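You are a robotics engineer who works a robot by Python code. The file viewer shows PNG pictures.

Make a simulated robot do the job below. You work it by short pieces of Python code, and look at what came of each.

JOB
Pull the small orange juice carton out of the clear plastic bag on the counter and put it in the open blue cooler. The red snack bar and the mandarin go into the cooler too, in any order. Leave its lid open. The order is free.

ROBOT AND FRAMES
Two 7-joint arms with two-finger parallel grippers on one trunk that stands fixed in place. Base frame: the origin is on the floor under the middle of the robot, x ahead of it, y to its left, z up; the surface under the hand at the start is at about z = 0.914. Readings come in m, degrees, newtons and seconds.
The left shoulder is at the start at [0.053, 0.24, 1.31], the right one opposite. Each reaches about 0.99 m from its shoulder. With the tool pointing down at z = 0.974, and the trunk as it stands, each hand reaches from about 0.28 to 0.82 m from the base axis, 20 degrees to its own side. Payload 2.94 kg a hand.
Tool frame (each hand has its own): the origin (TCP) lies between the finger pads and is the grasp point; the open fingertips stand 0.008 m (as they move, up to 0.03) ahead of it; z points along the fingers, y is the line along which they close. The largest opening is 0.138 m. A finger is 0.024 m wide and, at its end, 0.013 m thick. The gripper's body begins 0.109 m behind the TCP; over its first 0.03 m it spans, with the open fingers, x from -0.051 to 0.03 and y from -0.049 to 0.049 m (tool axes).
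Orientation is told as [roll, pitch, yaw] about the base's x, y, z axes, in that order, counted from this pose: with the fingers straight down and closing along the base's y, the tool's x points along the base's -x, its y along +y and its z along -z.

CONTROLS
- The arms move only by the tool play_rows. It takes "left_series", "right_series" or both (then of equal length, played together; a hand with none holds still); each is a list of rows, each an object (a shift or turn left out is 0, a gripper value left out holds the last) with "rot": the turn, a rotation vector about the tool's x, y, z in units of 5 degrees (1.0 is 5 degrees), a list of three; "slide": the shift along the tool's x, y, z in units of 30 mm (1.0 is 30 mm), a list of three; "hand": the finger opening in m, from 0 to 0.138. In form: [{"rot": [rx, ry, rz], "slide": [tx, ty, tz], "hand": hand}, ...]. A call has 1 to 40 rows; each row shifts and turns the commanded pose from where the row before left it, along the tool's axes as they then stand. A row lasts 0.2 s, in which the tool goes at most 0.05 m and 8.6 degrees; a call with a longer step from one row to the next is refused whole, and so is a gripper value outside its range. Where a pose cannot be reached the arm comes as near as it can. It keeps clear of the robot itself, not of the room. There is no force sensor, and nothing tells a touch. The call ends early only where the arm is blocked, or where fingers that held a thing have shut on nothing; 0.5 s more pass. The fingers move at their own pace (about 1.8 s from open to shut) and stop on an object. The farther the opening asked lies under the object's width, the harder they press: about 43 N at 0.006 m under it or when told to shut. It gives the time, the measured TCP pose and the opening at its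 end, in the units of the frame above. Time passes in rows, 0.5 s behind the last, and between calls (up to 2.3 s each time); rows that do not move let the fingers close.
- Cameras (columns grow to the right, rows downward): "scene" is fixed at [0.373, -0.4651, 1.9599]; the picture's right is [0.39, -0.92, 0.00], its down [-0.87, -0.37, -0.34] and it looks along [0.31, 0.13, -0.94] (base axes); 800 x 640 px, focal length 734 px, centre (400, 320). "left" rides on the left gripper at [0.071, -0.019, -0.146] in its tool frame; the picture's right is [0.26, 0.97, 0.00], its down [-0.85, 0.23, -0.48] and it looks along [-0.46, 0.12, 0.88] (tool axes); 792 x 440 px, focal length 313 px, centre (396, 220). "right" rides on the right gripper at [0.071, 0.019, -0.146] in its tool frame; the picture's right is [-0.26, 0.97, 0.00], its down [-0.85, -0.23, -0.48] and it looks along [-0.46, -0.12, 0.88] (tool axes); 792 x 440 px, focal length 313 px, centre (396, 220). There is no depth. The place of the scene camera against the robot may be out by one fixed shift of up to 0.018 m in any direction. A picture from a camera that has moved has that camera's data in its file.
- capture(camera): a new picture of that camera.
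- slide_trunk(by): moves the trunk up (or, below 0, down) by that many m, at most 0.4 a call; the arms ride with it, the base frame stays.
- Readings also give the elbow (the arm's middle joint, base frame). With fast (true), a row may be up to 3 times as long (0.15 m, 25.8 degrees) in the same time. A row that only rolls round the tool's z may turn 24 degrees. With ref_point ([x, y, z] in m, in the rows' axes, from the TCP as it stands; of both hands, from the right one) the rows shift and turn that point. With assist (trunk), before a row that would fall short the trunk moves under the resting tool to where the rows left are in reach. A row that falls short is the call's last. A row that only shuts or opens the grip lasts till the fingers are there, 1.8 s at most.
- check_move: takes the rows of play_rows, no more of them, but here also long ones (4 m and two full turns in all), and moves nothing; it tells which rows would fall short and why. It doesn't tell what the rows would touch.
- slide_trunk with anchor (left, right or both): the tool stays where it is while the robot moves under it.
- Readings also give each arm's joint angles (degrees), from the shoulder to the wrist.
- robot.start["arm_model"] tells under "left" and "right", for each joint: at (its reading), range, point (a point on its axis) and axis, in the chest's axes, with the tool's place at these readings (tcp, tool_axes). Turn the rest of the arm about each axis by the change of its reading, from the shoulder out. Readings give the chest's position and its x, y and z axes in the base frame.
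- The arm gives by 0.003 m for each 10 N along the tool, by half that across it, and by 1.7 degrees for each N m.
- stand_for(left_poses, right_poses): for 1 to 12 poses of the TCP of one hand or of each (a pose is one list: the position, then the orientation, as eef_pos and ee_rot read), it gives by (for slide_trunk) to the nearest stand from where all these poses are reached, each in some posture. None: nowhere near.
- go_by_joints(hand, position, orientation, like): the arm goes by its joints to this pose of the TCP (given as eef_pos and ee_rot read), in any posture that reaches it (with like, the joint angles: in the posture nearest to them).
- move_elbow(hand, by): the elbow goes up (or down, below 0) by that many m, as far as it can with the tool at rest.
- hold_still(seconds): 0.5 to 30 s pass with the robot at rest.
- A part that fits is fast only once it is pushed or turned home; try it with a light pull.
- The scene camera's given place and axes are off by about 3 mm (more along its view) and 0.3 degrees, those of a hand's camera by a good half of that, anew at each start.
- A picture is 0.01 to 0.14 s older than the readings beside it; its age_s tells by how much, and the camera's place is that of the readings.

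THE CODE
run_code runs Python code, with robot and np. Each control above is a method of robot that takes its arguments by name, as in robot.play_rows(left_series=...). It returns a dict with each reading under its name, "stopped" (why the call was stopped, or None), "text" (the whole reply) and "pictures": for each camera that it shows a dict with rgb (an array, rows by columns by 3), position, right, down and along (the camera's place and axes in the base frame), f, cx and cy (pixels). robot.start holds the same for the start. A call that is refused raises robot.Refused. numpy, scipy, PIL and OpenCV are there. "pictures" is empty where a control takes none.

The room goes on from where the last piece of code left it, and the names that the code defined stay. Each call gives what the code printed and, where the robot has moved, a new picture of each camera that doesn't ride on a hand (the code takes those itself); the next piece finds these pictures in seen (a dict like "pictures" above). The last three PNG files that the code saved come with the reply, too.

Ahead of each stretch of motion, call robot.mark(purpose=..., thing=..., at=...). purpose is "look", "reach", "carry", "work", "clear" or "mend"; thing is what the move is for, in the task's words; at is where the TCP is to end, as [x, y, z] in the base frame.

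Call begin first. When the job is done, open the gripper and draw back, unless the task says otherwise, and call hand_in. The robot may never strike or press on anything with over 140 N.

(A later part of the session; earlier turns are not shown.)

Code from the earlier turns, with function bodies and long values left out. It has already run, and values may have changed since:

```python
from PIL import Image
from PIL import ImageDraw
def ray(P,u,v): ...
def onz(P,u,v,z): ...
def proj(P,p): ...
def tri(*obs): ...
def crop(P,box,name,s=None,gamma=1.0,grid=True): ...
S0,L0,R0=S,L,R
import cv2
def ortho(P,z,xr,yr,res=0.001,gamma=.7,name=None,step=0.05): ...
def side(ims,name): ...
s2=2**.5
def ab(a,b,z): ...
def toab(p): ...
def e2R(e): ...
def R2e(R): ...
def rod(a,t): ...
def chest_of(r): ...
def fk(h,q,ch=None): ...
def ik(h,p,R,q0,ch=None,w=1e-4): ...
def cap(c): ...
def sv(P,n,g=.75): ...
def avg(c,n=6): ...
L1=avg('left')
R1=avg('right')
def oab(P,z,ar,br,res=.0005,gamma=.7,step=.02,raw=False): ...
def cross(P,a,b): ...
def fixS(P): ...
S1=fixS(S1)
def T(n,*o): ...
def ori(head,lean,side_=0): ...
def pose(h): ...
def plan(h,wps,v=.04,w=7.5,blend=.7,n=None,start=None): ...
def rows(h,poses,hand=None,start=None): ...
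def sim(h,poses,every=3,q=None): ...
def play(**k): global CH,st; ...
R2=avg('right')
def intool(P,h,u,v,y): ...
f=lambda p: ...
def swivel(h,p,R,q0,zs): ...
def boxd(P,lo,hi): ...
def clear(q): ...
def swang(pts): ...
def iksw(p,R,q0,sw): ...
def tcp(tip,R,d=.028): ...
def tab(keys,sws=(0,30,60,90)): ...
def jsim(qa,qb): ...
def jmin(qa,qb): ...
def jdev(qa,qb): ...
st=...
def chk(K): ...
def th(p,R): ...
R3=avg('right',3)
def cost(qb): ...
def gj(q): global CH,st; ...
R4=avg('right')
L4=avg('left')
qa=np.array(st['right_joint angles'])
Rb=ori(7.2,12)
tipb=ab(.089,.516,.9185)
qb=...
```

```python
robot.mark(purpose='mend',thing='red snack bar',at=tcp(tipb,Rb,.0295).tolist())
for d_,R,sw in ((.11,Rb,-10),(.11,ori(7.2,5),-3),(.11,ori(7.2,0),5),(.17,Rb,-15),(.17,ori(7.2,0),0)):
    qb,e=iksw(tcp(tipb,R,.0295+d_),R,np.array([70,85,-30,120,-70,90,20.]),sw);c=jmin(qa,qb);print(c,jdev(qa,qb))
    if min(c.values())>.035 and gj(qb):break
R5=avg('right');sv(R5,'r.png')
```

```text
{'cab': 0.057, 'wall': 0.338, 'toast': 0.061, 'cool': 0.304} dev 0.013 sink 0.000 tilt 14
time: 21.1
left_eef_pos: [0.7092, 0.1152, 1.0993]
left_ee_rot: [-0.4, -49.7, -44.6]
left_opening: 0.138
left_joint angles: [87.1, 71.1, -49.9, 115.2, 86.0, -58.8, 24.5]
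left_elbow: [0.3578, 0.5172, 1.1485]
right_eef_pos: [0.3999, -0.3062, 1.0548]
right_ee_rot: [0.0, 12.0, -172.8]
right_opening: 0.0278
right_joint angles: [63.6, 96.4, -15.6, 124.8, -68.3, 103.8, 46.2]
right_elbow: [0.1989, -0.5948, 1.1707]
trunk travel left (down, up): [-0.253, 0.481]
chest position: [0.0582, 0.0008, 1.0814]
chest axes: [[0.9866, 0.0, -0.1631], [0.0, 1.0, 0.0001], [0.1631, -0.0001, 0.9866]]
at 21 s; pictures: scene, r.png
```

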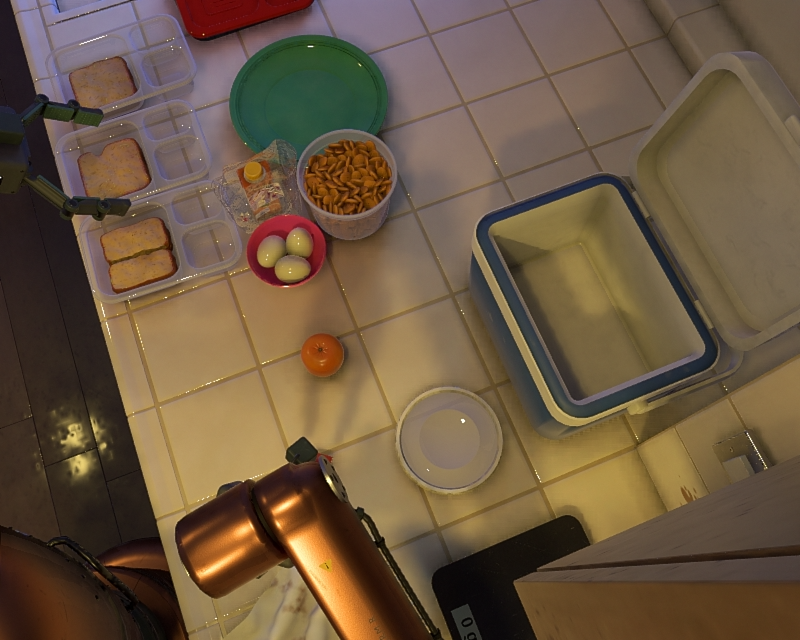

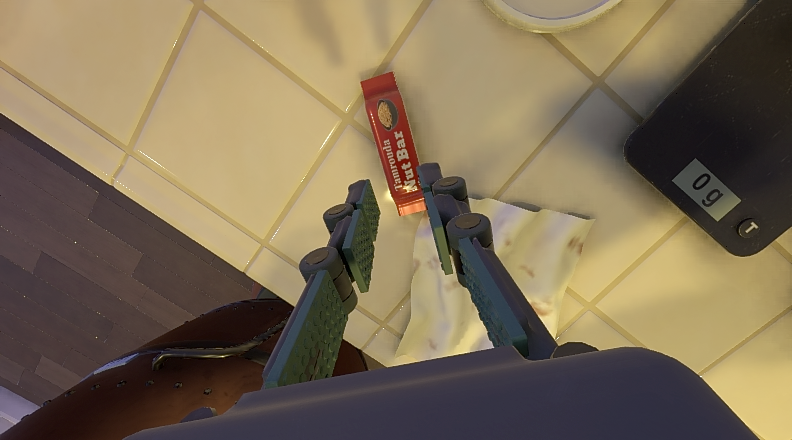

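```python
for (a,b),Ps in {(0.138,0.508):(R2,R5,R1,R3),(0.293,0.508):(R4,R3,R5,L1,L0),(0.138,0.354):(R0,R1,R2,R5,R4),(-.017,.663):(R0,R1,R2,R5,R4)}.items():
    cs=[cross(P,a,b) for P in Ps];print([c.round(4).tolist() for c in cs])
    T('x',*[(P,*proj(P,ab(*c,.914))) for P,c in zip(Ps,cs) if np.abs(c-[a,b]).max()<.005])
p,R=pose('right')
I=crop(R5,(320,60,480,280),'r.png',s=5);d=ImageDraw.Draw(I)
for zz,c in ((.025,'yellow'),(.03,'cyan')):
    for y in (-.014,.014):
        d.line([tuple((proj(R5,p+R@[x,y,zz])+[3,2]-[320,60]+.5)*5) for x in (-.012,.012)],fill=c)
I.save('r.png')
side([oab(P,.922,(0,.18),(.44,.6),res=.0003) for P in (R4,R5)],'b.png')
```

```text
[[0.1378, 0.4918], [0.1368, 0.507], [0.1374, 0.5037], [0.1401, 0.5075]]
x [0.139 0.506 0.91 ] [[-1.4, -0.0], [-1.6, 0.4], [-0.7, 0.5]]
[[0.2939, 0.5074], [0.302, 0.5243], [0.296, 0.511], [0.2958, 0.5056], [0.2947, 0.505]]
x [0.296 0.507 0.912] [[-0.0, -0.5], [0.3, 5.4], [-0.9, 0.5], [-0.6, 1.2]]
[[0.137, 0.3538], [0.1371, 0.3536], [0.1375, 0.3541], [0.1366, 0.3531], [0.1386, 0.3579]]
x [0.138 0.354 0.912] [[-0.1, 0.0], [-0.8, 0.1], [0.4, -0.6], [0.1, -1.7], [-1.4, 2.0]]
[[-0.0181, 0.6629], [-0.0171, 0.6615], [-0.0163, 0.6624], [-0.0181, 0.6614], [-0.0159, 0.6615]]
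x [-0.017  0.663  0.913] [[0.5, -0.3], [-0.5, -0.1], [-0.6, 0.4], [-0.5, -1.4], [1.1, 0.5]]
at 21 s; pictures: r.png, b.png
```

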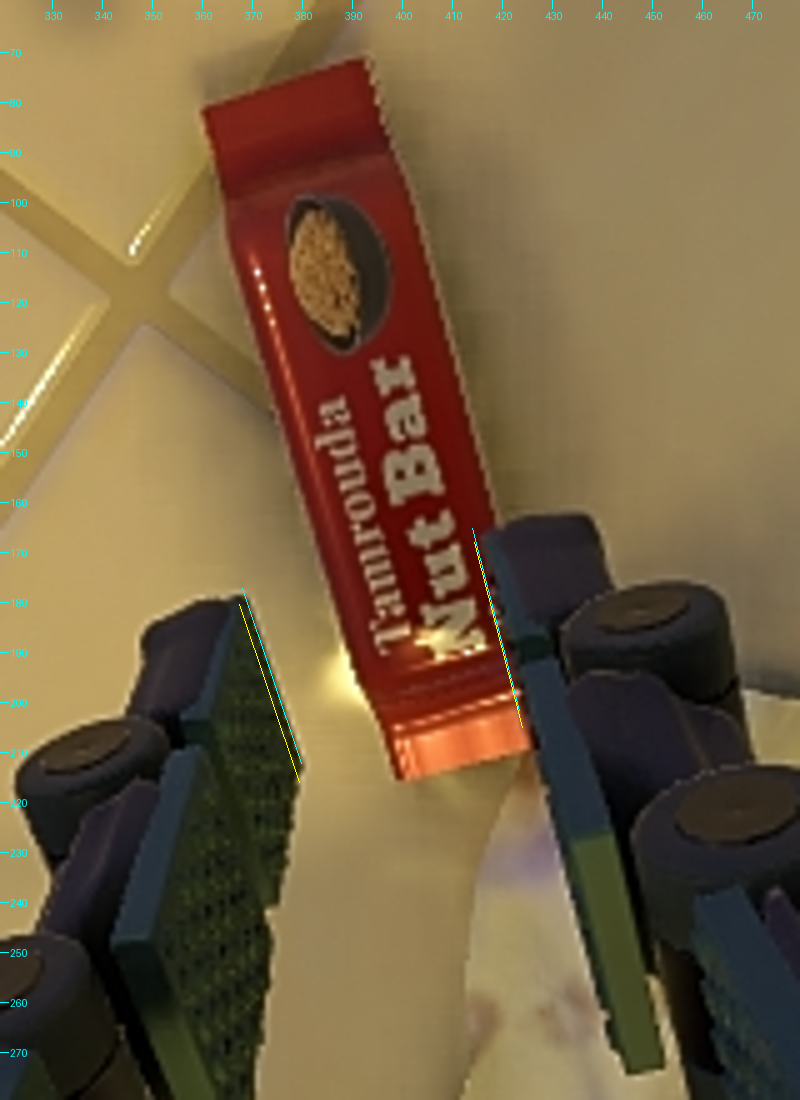

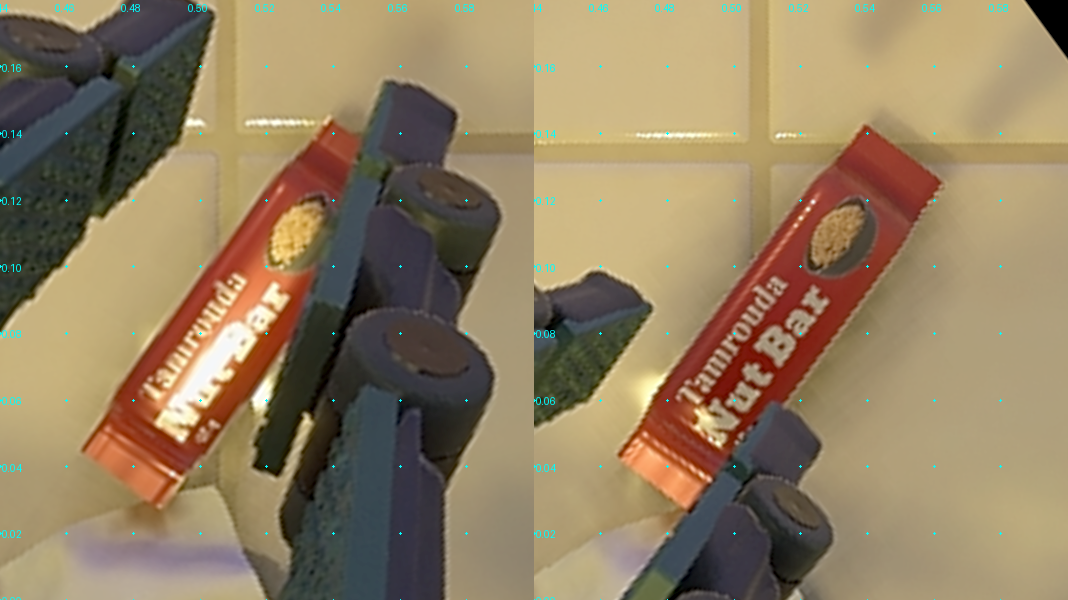

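```python
Rb=ori(7.8,10);tipb=ab(.088,.514,.9165);g=tcp(tipb,Rb,.0285)
PR=plan('right',[(g-Rb[:,2]*.025,Rb,.025),(g,Rb,.012)])
play(right_series=rows('right',PR,{0:.06})+[{},{'hand':.024}])
R6=avg('right',3);sv(R6,'r.png');print(clear(np.array(st['right_joint angles'])))
KC=[(ab(.11,.52,.975),Rb),(ab(.26,.59,1.05),ori(0,16)),(ab(.29,.72,1.12),ori(-15,20)),(ab(.26,.85,1.135),ori(-35,24)),(ab(.21,.945,1.125),ori(-45,28)),(ab(.15,.96,1.03),ori(-45,18)),(ab(.125,.965,.935),ori(-45,12))]
print(chk(KC)['text'])
```

```text
stopped None t 24.8 chest [0.0581, 0.0008, 1.0814]
right ab [0.0851, 0.5076, 0.9464] [0.0, 10.1, -172.4] open 0.0332 q [51.6, 92.8, -20.7, 129.4, -80.3, 93.8, 46.0] elb [-0.279  0.571  1.136]
{'cab': 0.16, 'wall': 0.328, 'toast': 0.031, 'cool': 0.25}
every row is in reach
at 25 s; pictures: scene, r.png
```

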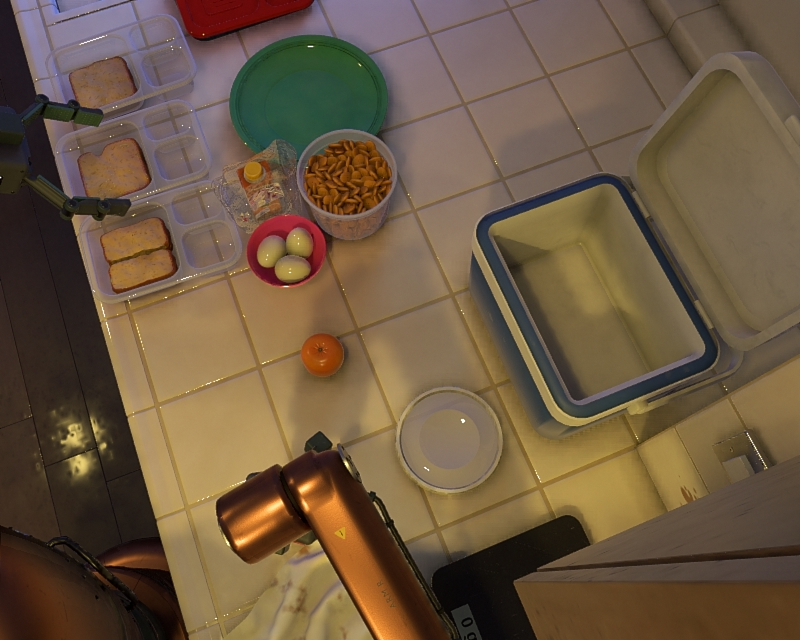

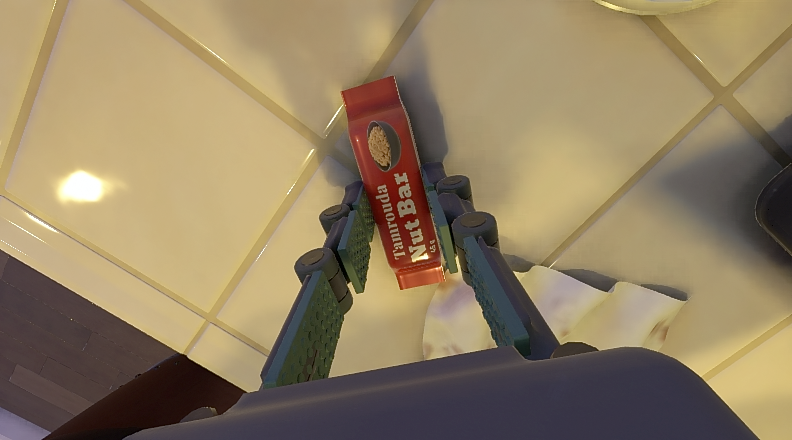

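```python
def worst(PR,every=2,sws=(-10,5,20,35)):
    qs={s:np.array([100,70,-60,80,-70,90,30.]) for s in sws}
    for i,(p,R) in list(enumerate(PR))[::every]:
        cs=[];es=[]
        for s in sws:
            qs[s],e=iksw(p,R,qs[s],s);cs.append(clear(qs[s]));es.append(e)
        pts=fk('right',qs[sws[0]])[2]
        print(i,'tip',toab(p+R[:,2]*.028),'cab',[c['cab'] for c in cs],'wall',min(c['wall'] for c in cs),'cool',min(c['cool'] for c in cs),'e %.4f reach %.3f'%(max(es),np.linalg.norm(pts[5]-pts[1])),qs[sws[1]].round(0))
KC=[(ab(.11,.52,.975),Rb),(ab(.29,.6,1.05),ori(0,16)),(ab(.32,.73,1.115),ori(-20,22)),(ab(.275,.86,1.13),ori(-40,26)),(ab(.215,.945,1.125),ori(-45,28)),(ab(.17,.955,1.05),ori(-45,21)),(ab(.125,.965,.935),ori(-45,12))]
worst(plan('right',[(tcp(p,R),R) for p,R in KC],v=.03,w=6))
```

```text
0 tip [0.092 0.512 0.926] cab [0.164, 0.129, 0.098, 0.098] wall 0.32 cool 0.243 e 0.0000 reach 0.313 [ 73. 100. -47. 130. -77.  85.  44.]
2 tip [0.113 0.521 0.969] cab [0.132, 0.099, 0.079, 0.079] wall 0.312 cool 0.242 e 0.0000 reach 0.344 [ 96.  98. -65. 125. -73.  88.  43.]
4 tip [0.159 0.542 0.996] cab [0.118, 0.077, 0.058, 0.067] wall 0.298 cool 0.216 e 0.0000 reach 0.385 [105.  91. -71. 116. -74.  90.  44.]
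6 tip [0.211 0.565 1.017] cab [0.109, 0.063, 0.043, 0.062] wall 0.287 cool 0.199 e 0.0000 reach 0.430 [108.  84. -73. 107. -76.  91.  46.]
8 tip [0.262 0.588 1.038] cab [0.114, 0.066, 0.044, 0.065] wall 0.282 cool 0.193 e 0.0000 reach 0.476 [110.  76. -74.  98. -79.  92.  46.]
10 tip [0.295 0.625 1.063] cab [0.114, 0.068, 0.047, 0.07] wall 0.28 cool 0.195 e 0.0000 reach 0.521 [113.  72. -75.  88. -81.  93.  46.]
12 tip [0.308 0.678 1.089] cab [0.108, 0.066, 0.05, 0.072] wall 0.274 cool 0.202 e 0.0000 reach 0.564 [115.  69. -77.  77. -85.  95.  46.]
14 tip [0.315 0.733 1.113] cab [0.106, 0.071, 0.059, 0.078] wall 0.271 cool 0.209 e 0.0000 reach 0.606 [117.  65. -78.  66. -89.  96.  46.]
16 tip [0.299 0.79  1.122] cab [0.103, 0.073, 0.062, 0.076] wall 0.262 cool 0.206 e 0.0000 reach 0.635 [117.  63. -79.  57. -93.  96.  46.]
18 tip [0.279 0.847 1.128] cab [0.104, 0.08, 0.07, 0.078] wall 0.246 cool 0.203 e 0.0000 reach 0.666 [117.  61. -80.  45. -98.  96.  45.]
20 tip [0.248 0.899 1.128] cab [0.1, 0.08, 0.07, 0.074] wall 0.211 cool 0.195 e 0.0000 reach 0.687 [ 116.   60.  -80.   36. -101.   94.   40.]
22 tip [0.214 0.941 1.117] cab [0.098, 0.079, 0.069, 0.069] wall 0.169 cool 0.183 e 0.0000 reach 0.702 [ 115.   59.  -79.   28. -102.   91.   35.]
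24 tip [0.183 0.952 1.071] cab [0.099, 0.078, 0.063, 0.057] wall 0.126 cool 0.153 e 0.0000 reach 0.701 [111.  62. -81.  28. -97.  90.  33.]
26 tip [0.157 0.958 1.017] cab [0.115, 0.092, 0.074, 0.063] wall 0.09 cool 0.116 e 0.0000 reach 0.701 [105.  64. -81.  28. -93.  89.  30.]
28 tip [0.136 0.963 0.962] cab [0.142, 0.119, 0.099, 0.086] wall 0.059 cool 0.074 e 0.0000 reach 0.705 [100.  64. -80.  25. -90.  88.  27.]
30 tip [0.125 0.965 0.935] cab [0.158, 0.135, 0.115, 0.102] wall 0.044 cool 0.052 e 0.0000 reach 0.709 [ 97.  63. -79.  22. -88.  88.  24.]
at 25 s; pictures: none, as the robot has not moved
```

```python
KC=[(ab(.105,.518,.975),Rb,.02),(ab(.29,.6,1.05),ori(0,16)),(ab(.32,.73,1.12),ori(-20,22)),(ab(.275,.86,1.138),ori(-40,26)),(ab(.215,.945,1.133),ori(-45,28))]
def KK(K,d=.028): return [(tcp(k[0],k[1],d),)+tuple(k[1:]) for k in K]
PR=plan('right',KK(KC),v=.03,w=6)
c=robot.check_move(right_series=rows('right',PR))['text'];print(c)
robot.mark(purpose='carry',thing='red snack bar',at=ab(.125,.96,.962).tolist())
if c.startswith('every'): play(right_series=rows('right',PR))
print(clear(np.array(st['right_joint angles'])))
R7=avg('right');sv(R7,'r.png')
```

```text
every row is in reach
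stopped None t 31.2 chest [0.059, -0.0008, 1.0828]
right ab [0.2163, 0.9336, 1.1554] [0.2, 27.9, 135.3] open 0.0332 q [112.9, 56.8, -64.7, 24.4, -115.9, 93.9, 32.3] elb [-0.002  0.576  1.246]
{'cab': 0.09, 'wall': 0.171, 'toast': 0.285, 'cool': 0.203}
at 31 s; pictures: scene, r.png
```

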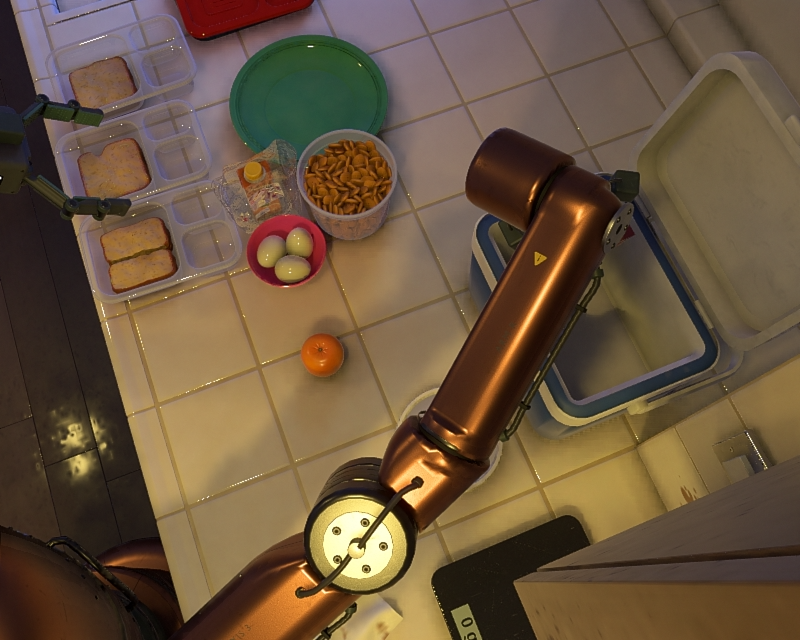

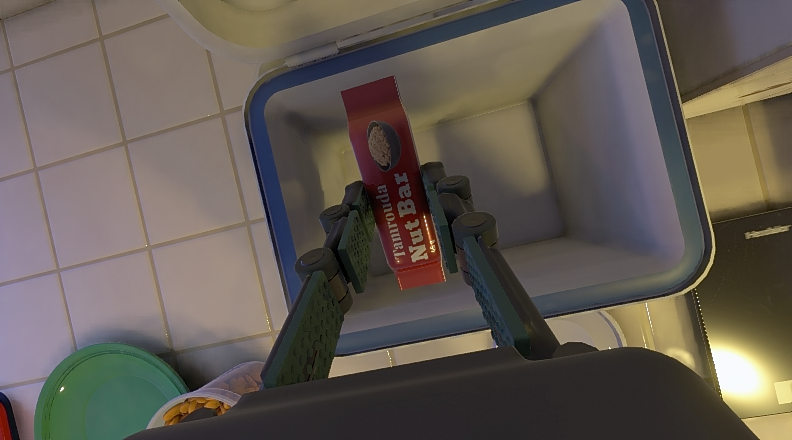

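```python
side([oab(P,.93,(.0,.35),(.82,1.08),res=.0005,gamma=g) for P,g in ((S1,.7),(R7,.55))],'a.png')
side([oab(P,1.088,(.0,.35),(.82,1.08),res=.0005,gamma=g) for P,g in ((S1,.7),(R7,.55))],'b.png')
print(toab(R7['position']),toab(S1['position']))
```

```text
[0.198 0.928 1.316] [-0.064  0.587  1.955]
at 31 s; pictures: a.png, b.png
```

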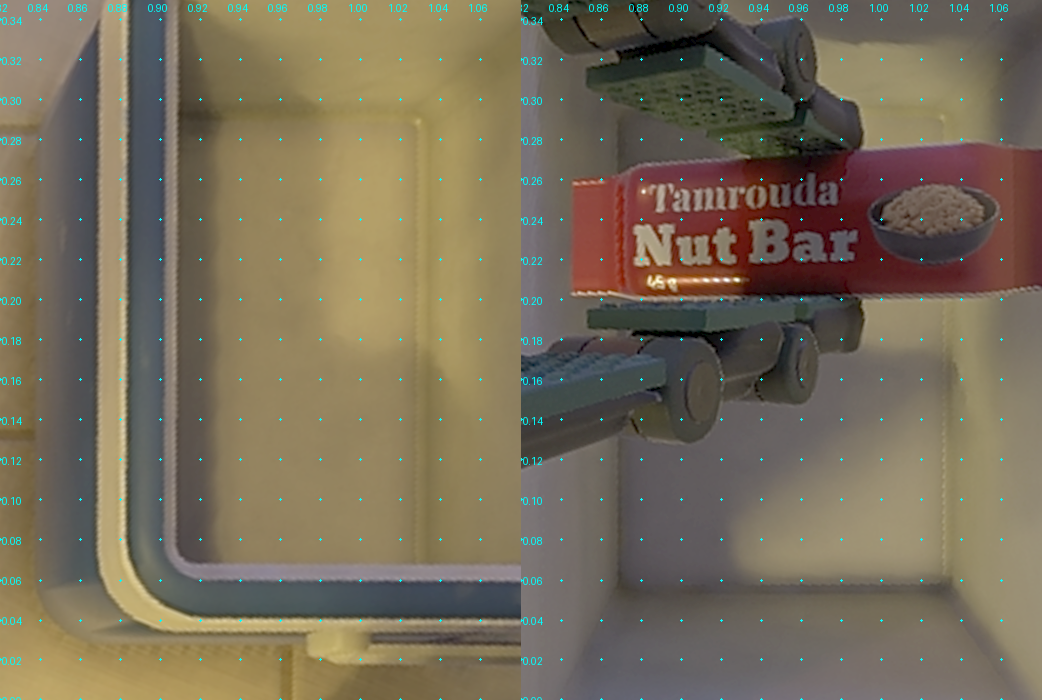

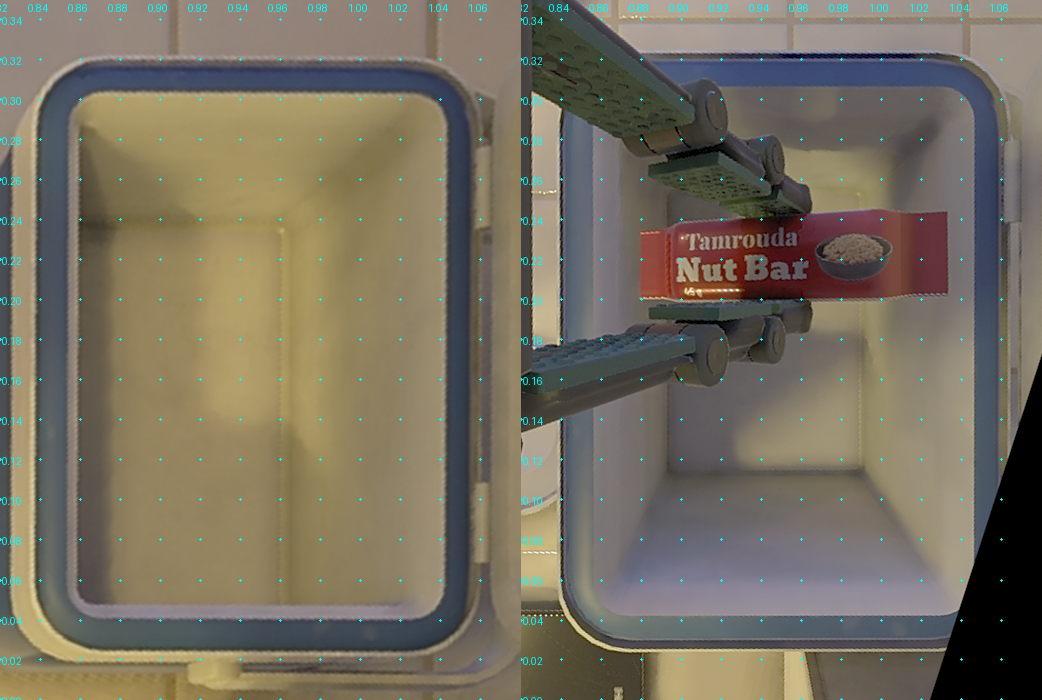

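```python
PR=plan('right',KK([(ab(.17,.953,1.05),ori(-45,20)),(ab(.122,.959,.967),ori(-45,13),.025)]),v=.03,w=6)
c=robot.check_move(right_series=rows('right',PR+KK([(ab(.12,.96,.935),ori(-45,11.5))])))['text'];print(c)
if c.startswith('every'): play(right_series=rows('right',PR))
print(clear(np.array(st['right_joint angles'])))
R8=avg('right');sv(R8,'r.png',.55)
side([oab(P,.93,(.0,.35),(.82,1.08),res=.0005,gamma=.5) for P in (R7,R8)],'a.png');print(toab(R8['position']))
```

```text
every row is in reach
stopped None t 33.5 chest [0.059, -0.0009, 1.0828]
right ab [0.1221, 0.952, 0.9952] [-0.2, 13.1, 135.1] open 0.0332 q [94.7, 65.6, -60.3, 28.1, -104.4, 93.3, 27.0] elb [-0.068  0.616  1.166]
{'cab': 0.125, 'wall': 0.045, 'toast': 0.201, 'cool': 0.085}
[0.102 0.989 1.151]
at 34 s; pictures: scene, r.png, a.png
```

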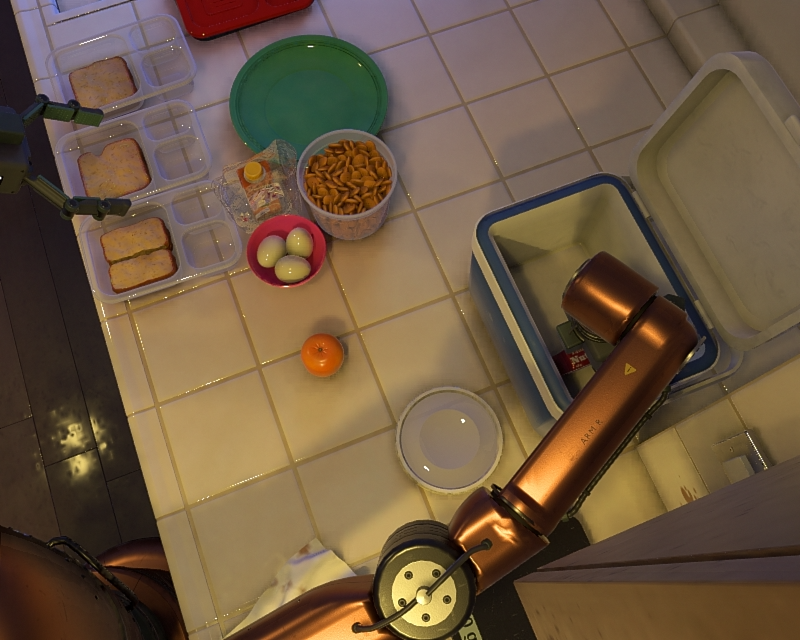

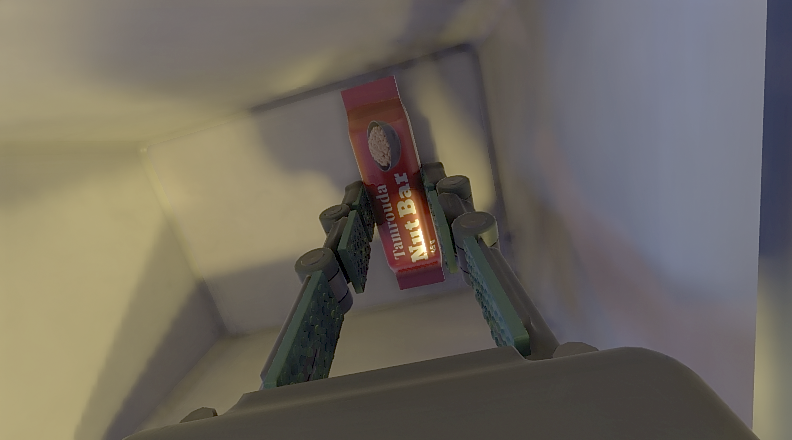

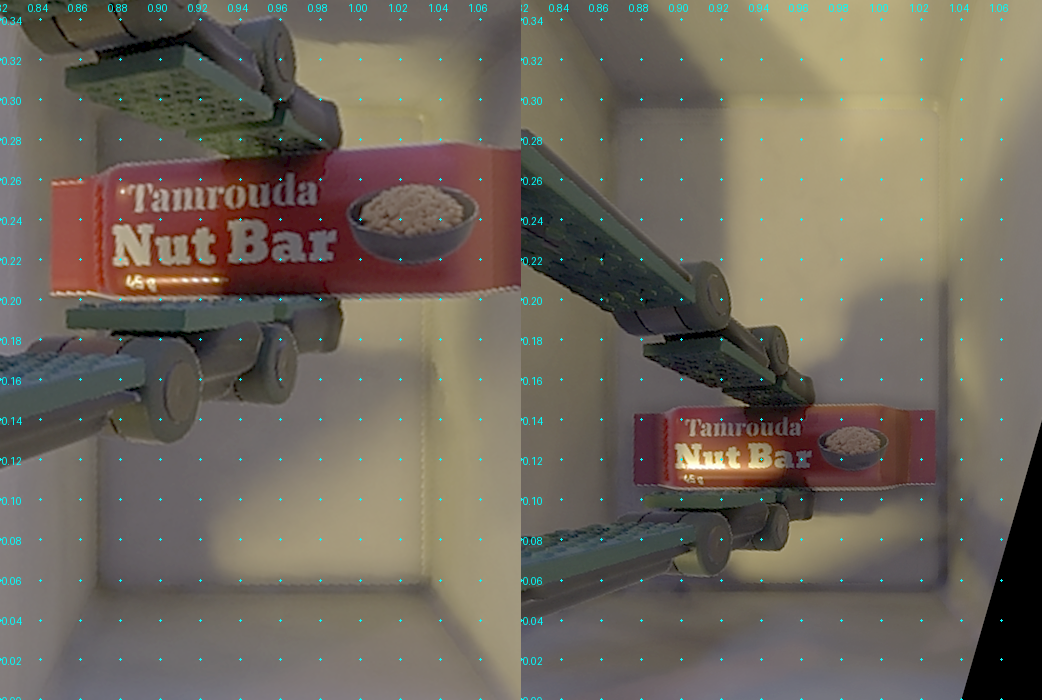

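```python
Rp=ori(-45,11.5)
PR=plan('right',KK([(ab(.118,.96,.9395),Rp,.012)]))
play(right_series=rows('right',PR)+[{'hand':.055}])
R9=cap('right');sv(R9,'r0.png',.55)
Rm=ori(-20,16);cm=ab(.269,.599,.937);gm=cm-Rm[:,2]*.0125
if not st['stopped']:
    robot.mark(purpose='clear',thing='red snack bar',at=ab(.215,.93,1.15).tolist())
    K=KK([(ab(.122,.957,.975),ori(-45,14),.025),(ab(.17,.948,1.055),ori(-45,20)),(ab(.215,.925,1.125),ori(-45,26)),(ab(.275,.85,1.13),ori(-40,24)),(ab(.31,.72,1.11),ori(-25,19))])+[(gm-Rm[:,2]*.09,Rm)]
    PR=plan('right',K,v=.035,w=6);rr=rows('right',PR,{11:.088})
    c=robot.check_move(right_series=rr)['text'];print(c,len(rr))
    if c.startswith('every'): play(right_series=rr)
R10=avg('right');sv(R10,'r.png')
```

```text
stopped None t 37.4 chest [0.0586, -0.0003, 1.0828]
right ab [0.1199, 0.9541, 0.9701] [0.1, 11.4, 135.1] open 0.0544 q [93.1, 64.0, -60.3, 24.4, -103.7, 92.3, 24.9] elb [-0.061  0.613  1.156]
every row is in reach 21
stopped None t 42.3 chest [0.0588, -0.0007, 1.0832]
right ab [0.2561, 0.5728, 1.0302] [-0.1, 16.2, 159.6] open 0.0874 q [97.6, 70.2, -58.1, 101.4, -89.6, 102.1, 73.1] elb [-0.094  0.608  1.192]
at 42 s; pictures: scene, r0.png, r.png
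```

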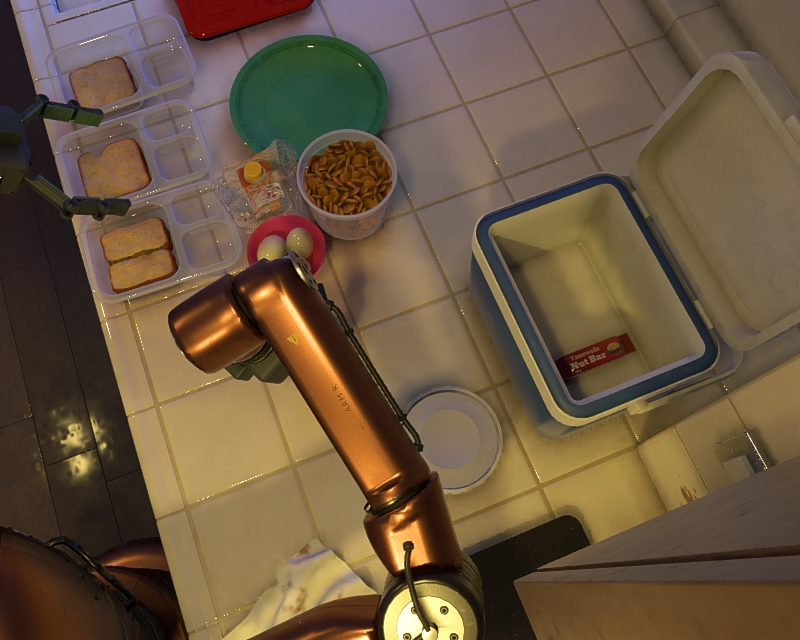

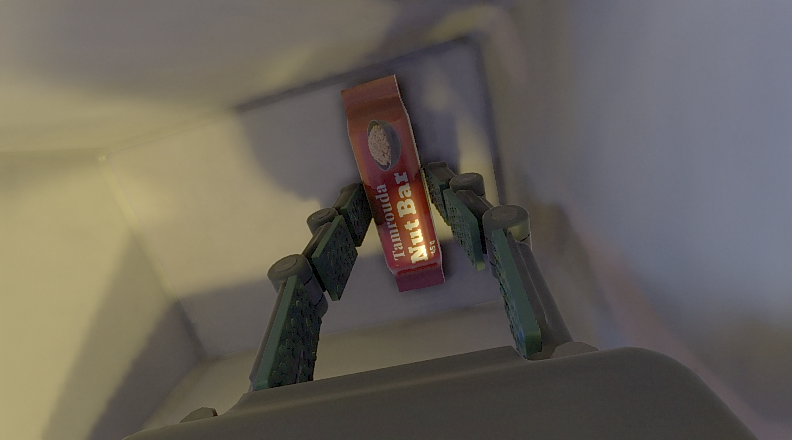

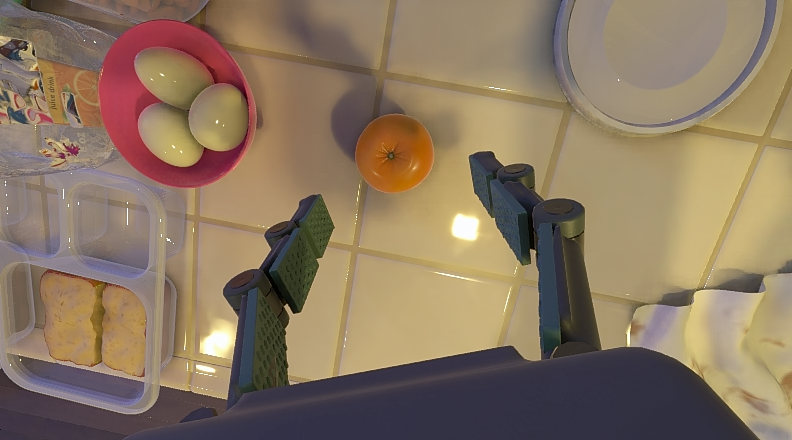

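```python
c2=onz(R10,394.5-2,153.5-1,.937);print(toab(c2))
cm=(cm+c2)/2;gm=cm-Rm[:,2]*.0115
robot.mark(purpose='reach',thing='mandarin',at=gm.tolist())
PR=plan('right',[(gm-Rm[:,2]*.02,Rm,.03),(gm,Rm,.015)])
play(right_series=rows('right',PR)+[{'hand':.054}])
R11=avg('right',3);sv(R11,'r.png')
```

```text
[0.272 0.601 0.937]
stopped None t 44.7 chest [0.0587, -0.0007, 1.0832]
right ab [0.2679, 0.5976, 0.9509] [0.1, 15.8, 160.1] open 0.0571 q [90.1, 69.2, -60.7, 101.2, -95.5, 94.8, 71.4] elb [-0.095  0.616  1.15 ]
at 45 s; pictures: scene, r.png
```

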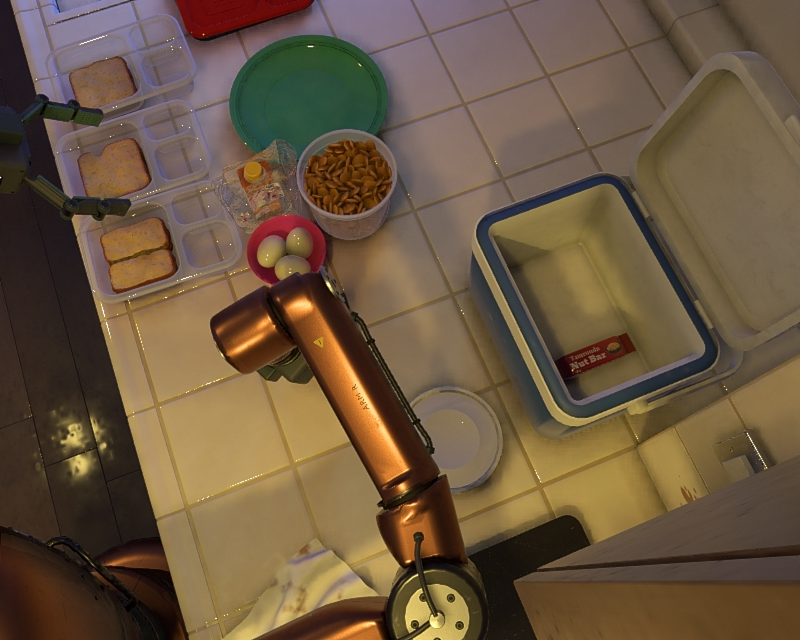

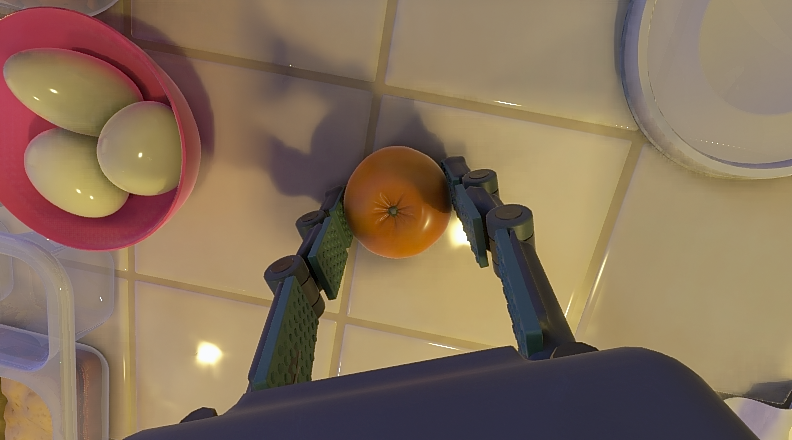

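```python
Rp=ori(-42,21)
KM=[(ab(.275,.605,1.0),Rm,.025),(ab(.31,.72,1.125),ori(-25,21)),(ab(.275,.84,1.145),ori(-38,26)),(ab(.23,.925,1.14),ori(-42,28)),(ab(.2,.96,1.05),ori(-42,25)),(ab(.186,.977,.99),Rp,.025),(ab(.186,.98,.962),Rp,.012)]
PR=plan('right',KK(KM,.0145),v=.032,w=6)
print(len(PR),robot.check_move(right_series=rows('right',PR))['text']);worst(PR,3,(-10,5,20))
```

```text
25 every row is in reach
0 tip [0.272 0.605 0.93 ] cab [0.193, 0.131, 0.076] wall 0.279 cool 0.154 e 0.0000 reach 0.459 [ 97.  71. -69. 101. -92.  91.  72.]
3 tip [0.28  0.62  0.996] cab [0.154, 0.098, 0.058] wall 0.279 cool 0.17 e 0.0000 reach 0.490 [105.  71. -71.  95. -88.  94.  67.]
6 tip [0.299 0.682 1.067] cab [0.121, 0.075, 0.052] wall 0.273 cool 0.19 e 0.0000 reach 0.557 [112.  68. -75.  79. -88.  97.  58.]
9 tip [0.302 0.756 1.117] cab [0.103, 0.07, 0.059] wall 0.267 cool 0.208 e 0.0000 reach 0.617 [117.  64. -78.  62. -91.  98.  50.]
12 tip [0.273 0.848 1.131] cab [0.097, 0.072, 0.062] wall 0.241 cool 0.203 e 0.0000 reach 0.662 [117.  62. -80.  47. -98.  96.  45.]
15 tip [0.23  0.929 1.119] cab [0.097, 0.077, 0.065] wall 0.183 cool 0.184 e 0.0000 reach 0.694 [ 115.   60.  -80.   32. -101.   91.   36.]
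18 tip [0.202 0.964 1.04 ] cab [0.121, 0.098, 0.081] wall 0.134 cool 0.13 e 0.0000 reach 0.697 [107.  62. -78.  30. -99.  86.  33.]
21 tip [0.187 0.982 0.974] cab [0.156, 0.135, 0.117] wall 0.106 cool 0.079 e 0.0000 reach 0.708 [101.  59. -76.  23. -96.  83.  27.]
24 tip [0.186 0.985 0.949] cab [0.17, 0.148, 0.13] wall 0.103 cool 0.059 e 0.0000 reach 0.707 [ 98.  59. -75.  24. -96.  81.  28.]
at 45 s; pictures: scene
```

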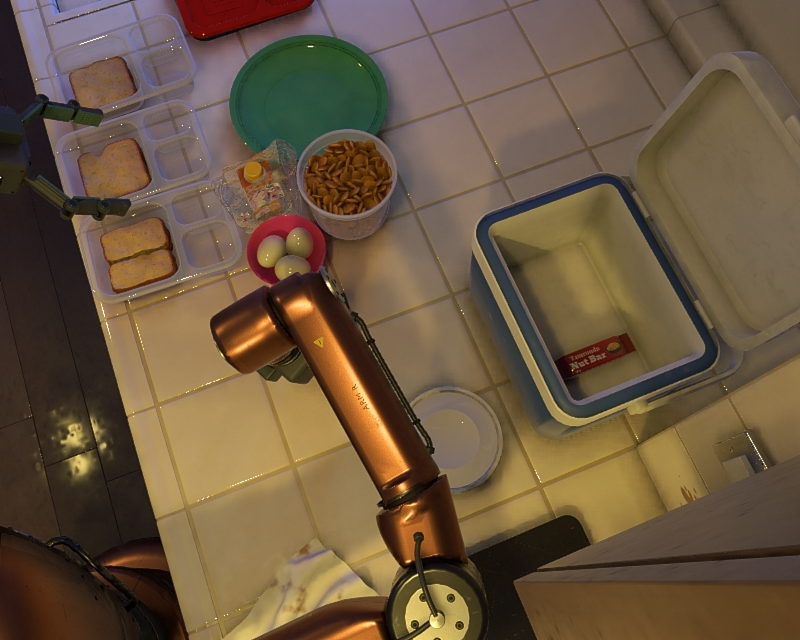

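```python
robot.mark(purpose='carry',thing='mandarin',at=PR[-1][0].tolist())
play(right_series=rows('right',PR));print(toab(PR[-1][0]));CMD=PR[-1]
R12=avg('right',3);sv(R12,'r.png',.55)
```

```text
stopped None t 50.2 chest [0.0587, -0.0007, 1.0827]
right ab [0.1882, 0.9747, 0.9775] [-0.2, 21.3, 138.0] open 0.0571 q [95.8, 58.7, -63.5, 24.2, -106.6, 83.2, 27.6] elb [-0.024  0.609  1.162]
[0.186 0.975 0.976]
at 50 s; pictures: scene, r.png
```

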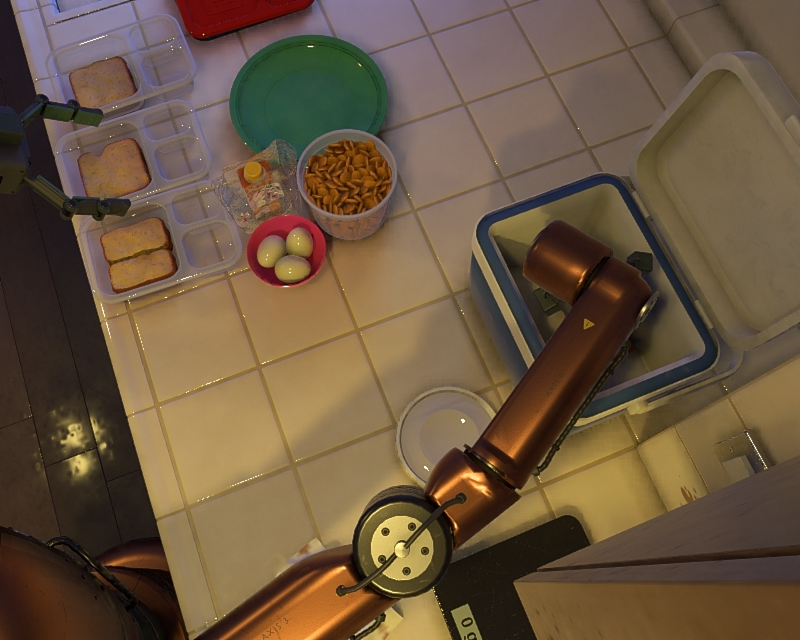

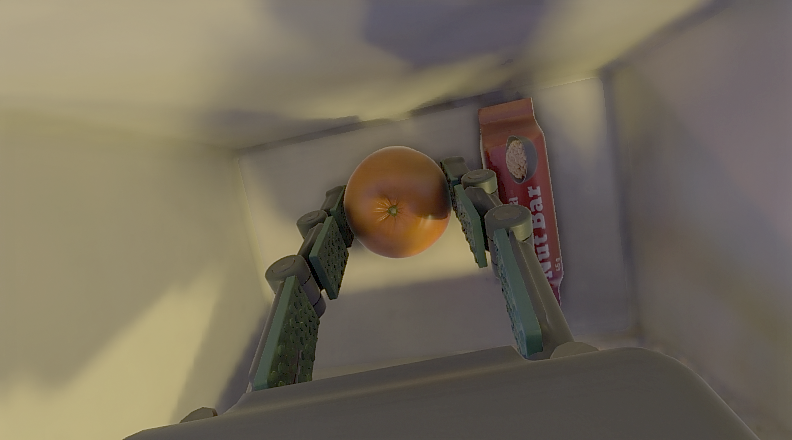

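```python
Rc=ori(45,18);tipc=ab(.542,.6,.994)
K=KK([(ab(.19,.975,.99),ori(-42,22),.022),(ab(.205,.95,1.06),ori(-42,25)),(ab(.235,.92,1.125),ori(-42,28)),(ab(.31,.83,1.135),ori(-22,25)),(ab(.44,.67,1.125),ori(22,20)),(tipc-Rc[:,2]*.095,Rc)])
PR=plan('right',K,v=.035,w=7.5);rr=rows('right',PR,{10:.06})
c=robot.check_move(right_series=rr+rows('right',KK([(tipc,Rc)]),start=PR[-1]))['text'];print(c,len(rr))
if c.startswith('every'):
    robot.mark(purpose='clear',thing='mandarin',at=st['right_eef_pos'])
    play(right_series=[{'hand':.073}])
    robot.mark(purpose='reach',thing='small orange juice carton',at=PR[-1][0].tolist())
    play(right_series=rr);print(toab(PR[-1][0]))
R13=avg('right');L13=avg('left');sv(R13,'r.png');sv(L13,'l.png')
```

```text
every row is in reach 21
stopped None t 51.0 chest [0.059, -0.0008, 1.0825]
right ab [0.1879, 0.9755, 0.9747] [-0.2, 21.3, 138.1] open 0.0732 q [95.6, 58.8, -63.5, 24.5, -106.5, 83.0, 27.8] elb [-0.023  0.606  1.156]
stopped None t 55.7 chest [0.059, -0.0005, 1.0825]
right ab [0.5032, 0.6025, 1.1075] [-0.4, 17.8, -135.0] open 0.0599 q [110.2, 36.7, -57.9, 37.9, -89.6, 96.7, -17.5] elb [0.117 0.532 1.213]
[0.504 0.6   1.111]
at 56 s; pictures: scene, r.png, l.png
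```

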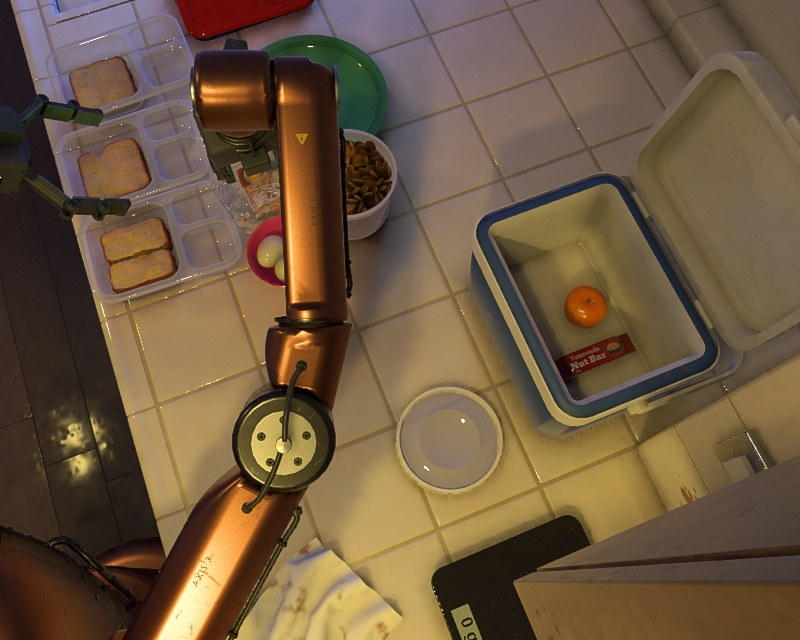

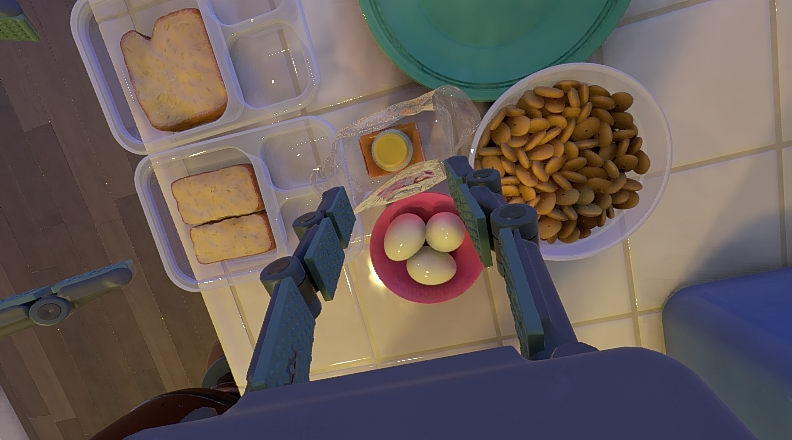

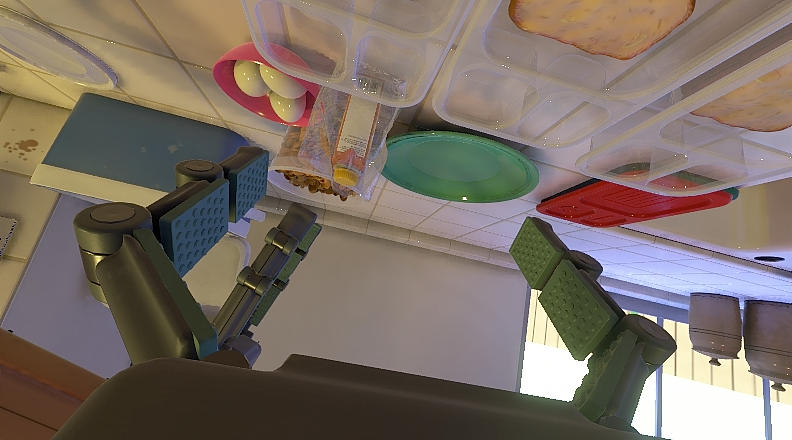

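```python
print(toab(R13['position']),toab(L13['position']))
side([oab(R13,z,(.48,.61),(.52,.69),res=.0002,step=.01) for z in (1.018,1.04)],'a.png')
def oaz(P,b,ar,zr,res=.0002,gamma=.75,step=.01):
    Z,A=np.meshgrid(np.arange(zr[1],zr[0],-res),np.arange(ar[0],ar[1],res),indexing='ij')
    Q=np.stack([(A+b)/s2,(A-b)/s2,Z],-1)-P['position']
    a=Q@P['along'];u=P['cx']+P['f']*(Q@P['right'])/a; v=P['cy']+P['f']*(Q@P['down'])/a
    im=cv2.remap(P['rgb'],u.astype('f4'),v.astype('f4'),cv2.INTER_CUBIC)
    I=Image.fromarray((255*(im/255.)**gamma).astype('u1'));d=ImageDraw.Draw(I)
    for x in np.arange(np.ceil(zr[0]/step)*step,zr[1],step):
        r=(zr[1]-x)/res; d.text((2,r-5),'%.2f'%x,fill='cyan')
        for y in np.arange(np.ceil(ar[0]/step)*step,ar[1],step):
            c=(y-ar[0])/res; d.line([(c-1,r),(c+1,r)],fill='cyan');d.line([(c,r-1),(c,r+1)],fill='cyan')
    for y in np.arange(np.ceil(ar[0]/step)*step,ar[1],step): d.text(((y-ar[0])/res-12,2),'%.2f'%y,fill='cyan')
    return I
oaz(L13,.578,(.46,.61),(.9,1.1)).save('b.png')
crop(R13,(300,70,500,230),'r.png',gamma=.7);
```

```text
[0.527 0.623 1.266] [0.564 0.263 1.139]
at 56 s; pictures: a.png, b.png, r.png
```

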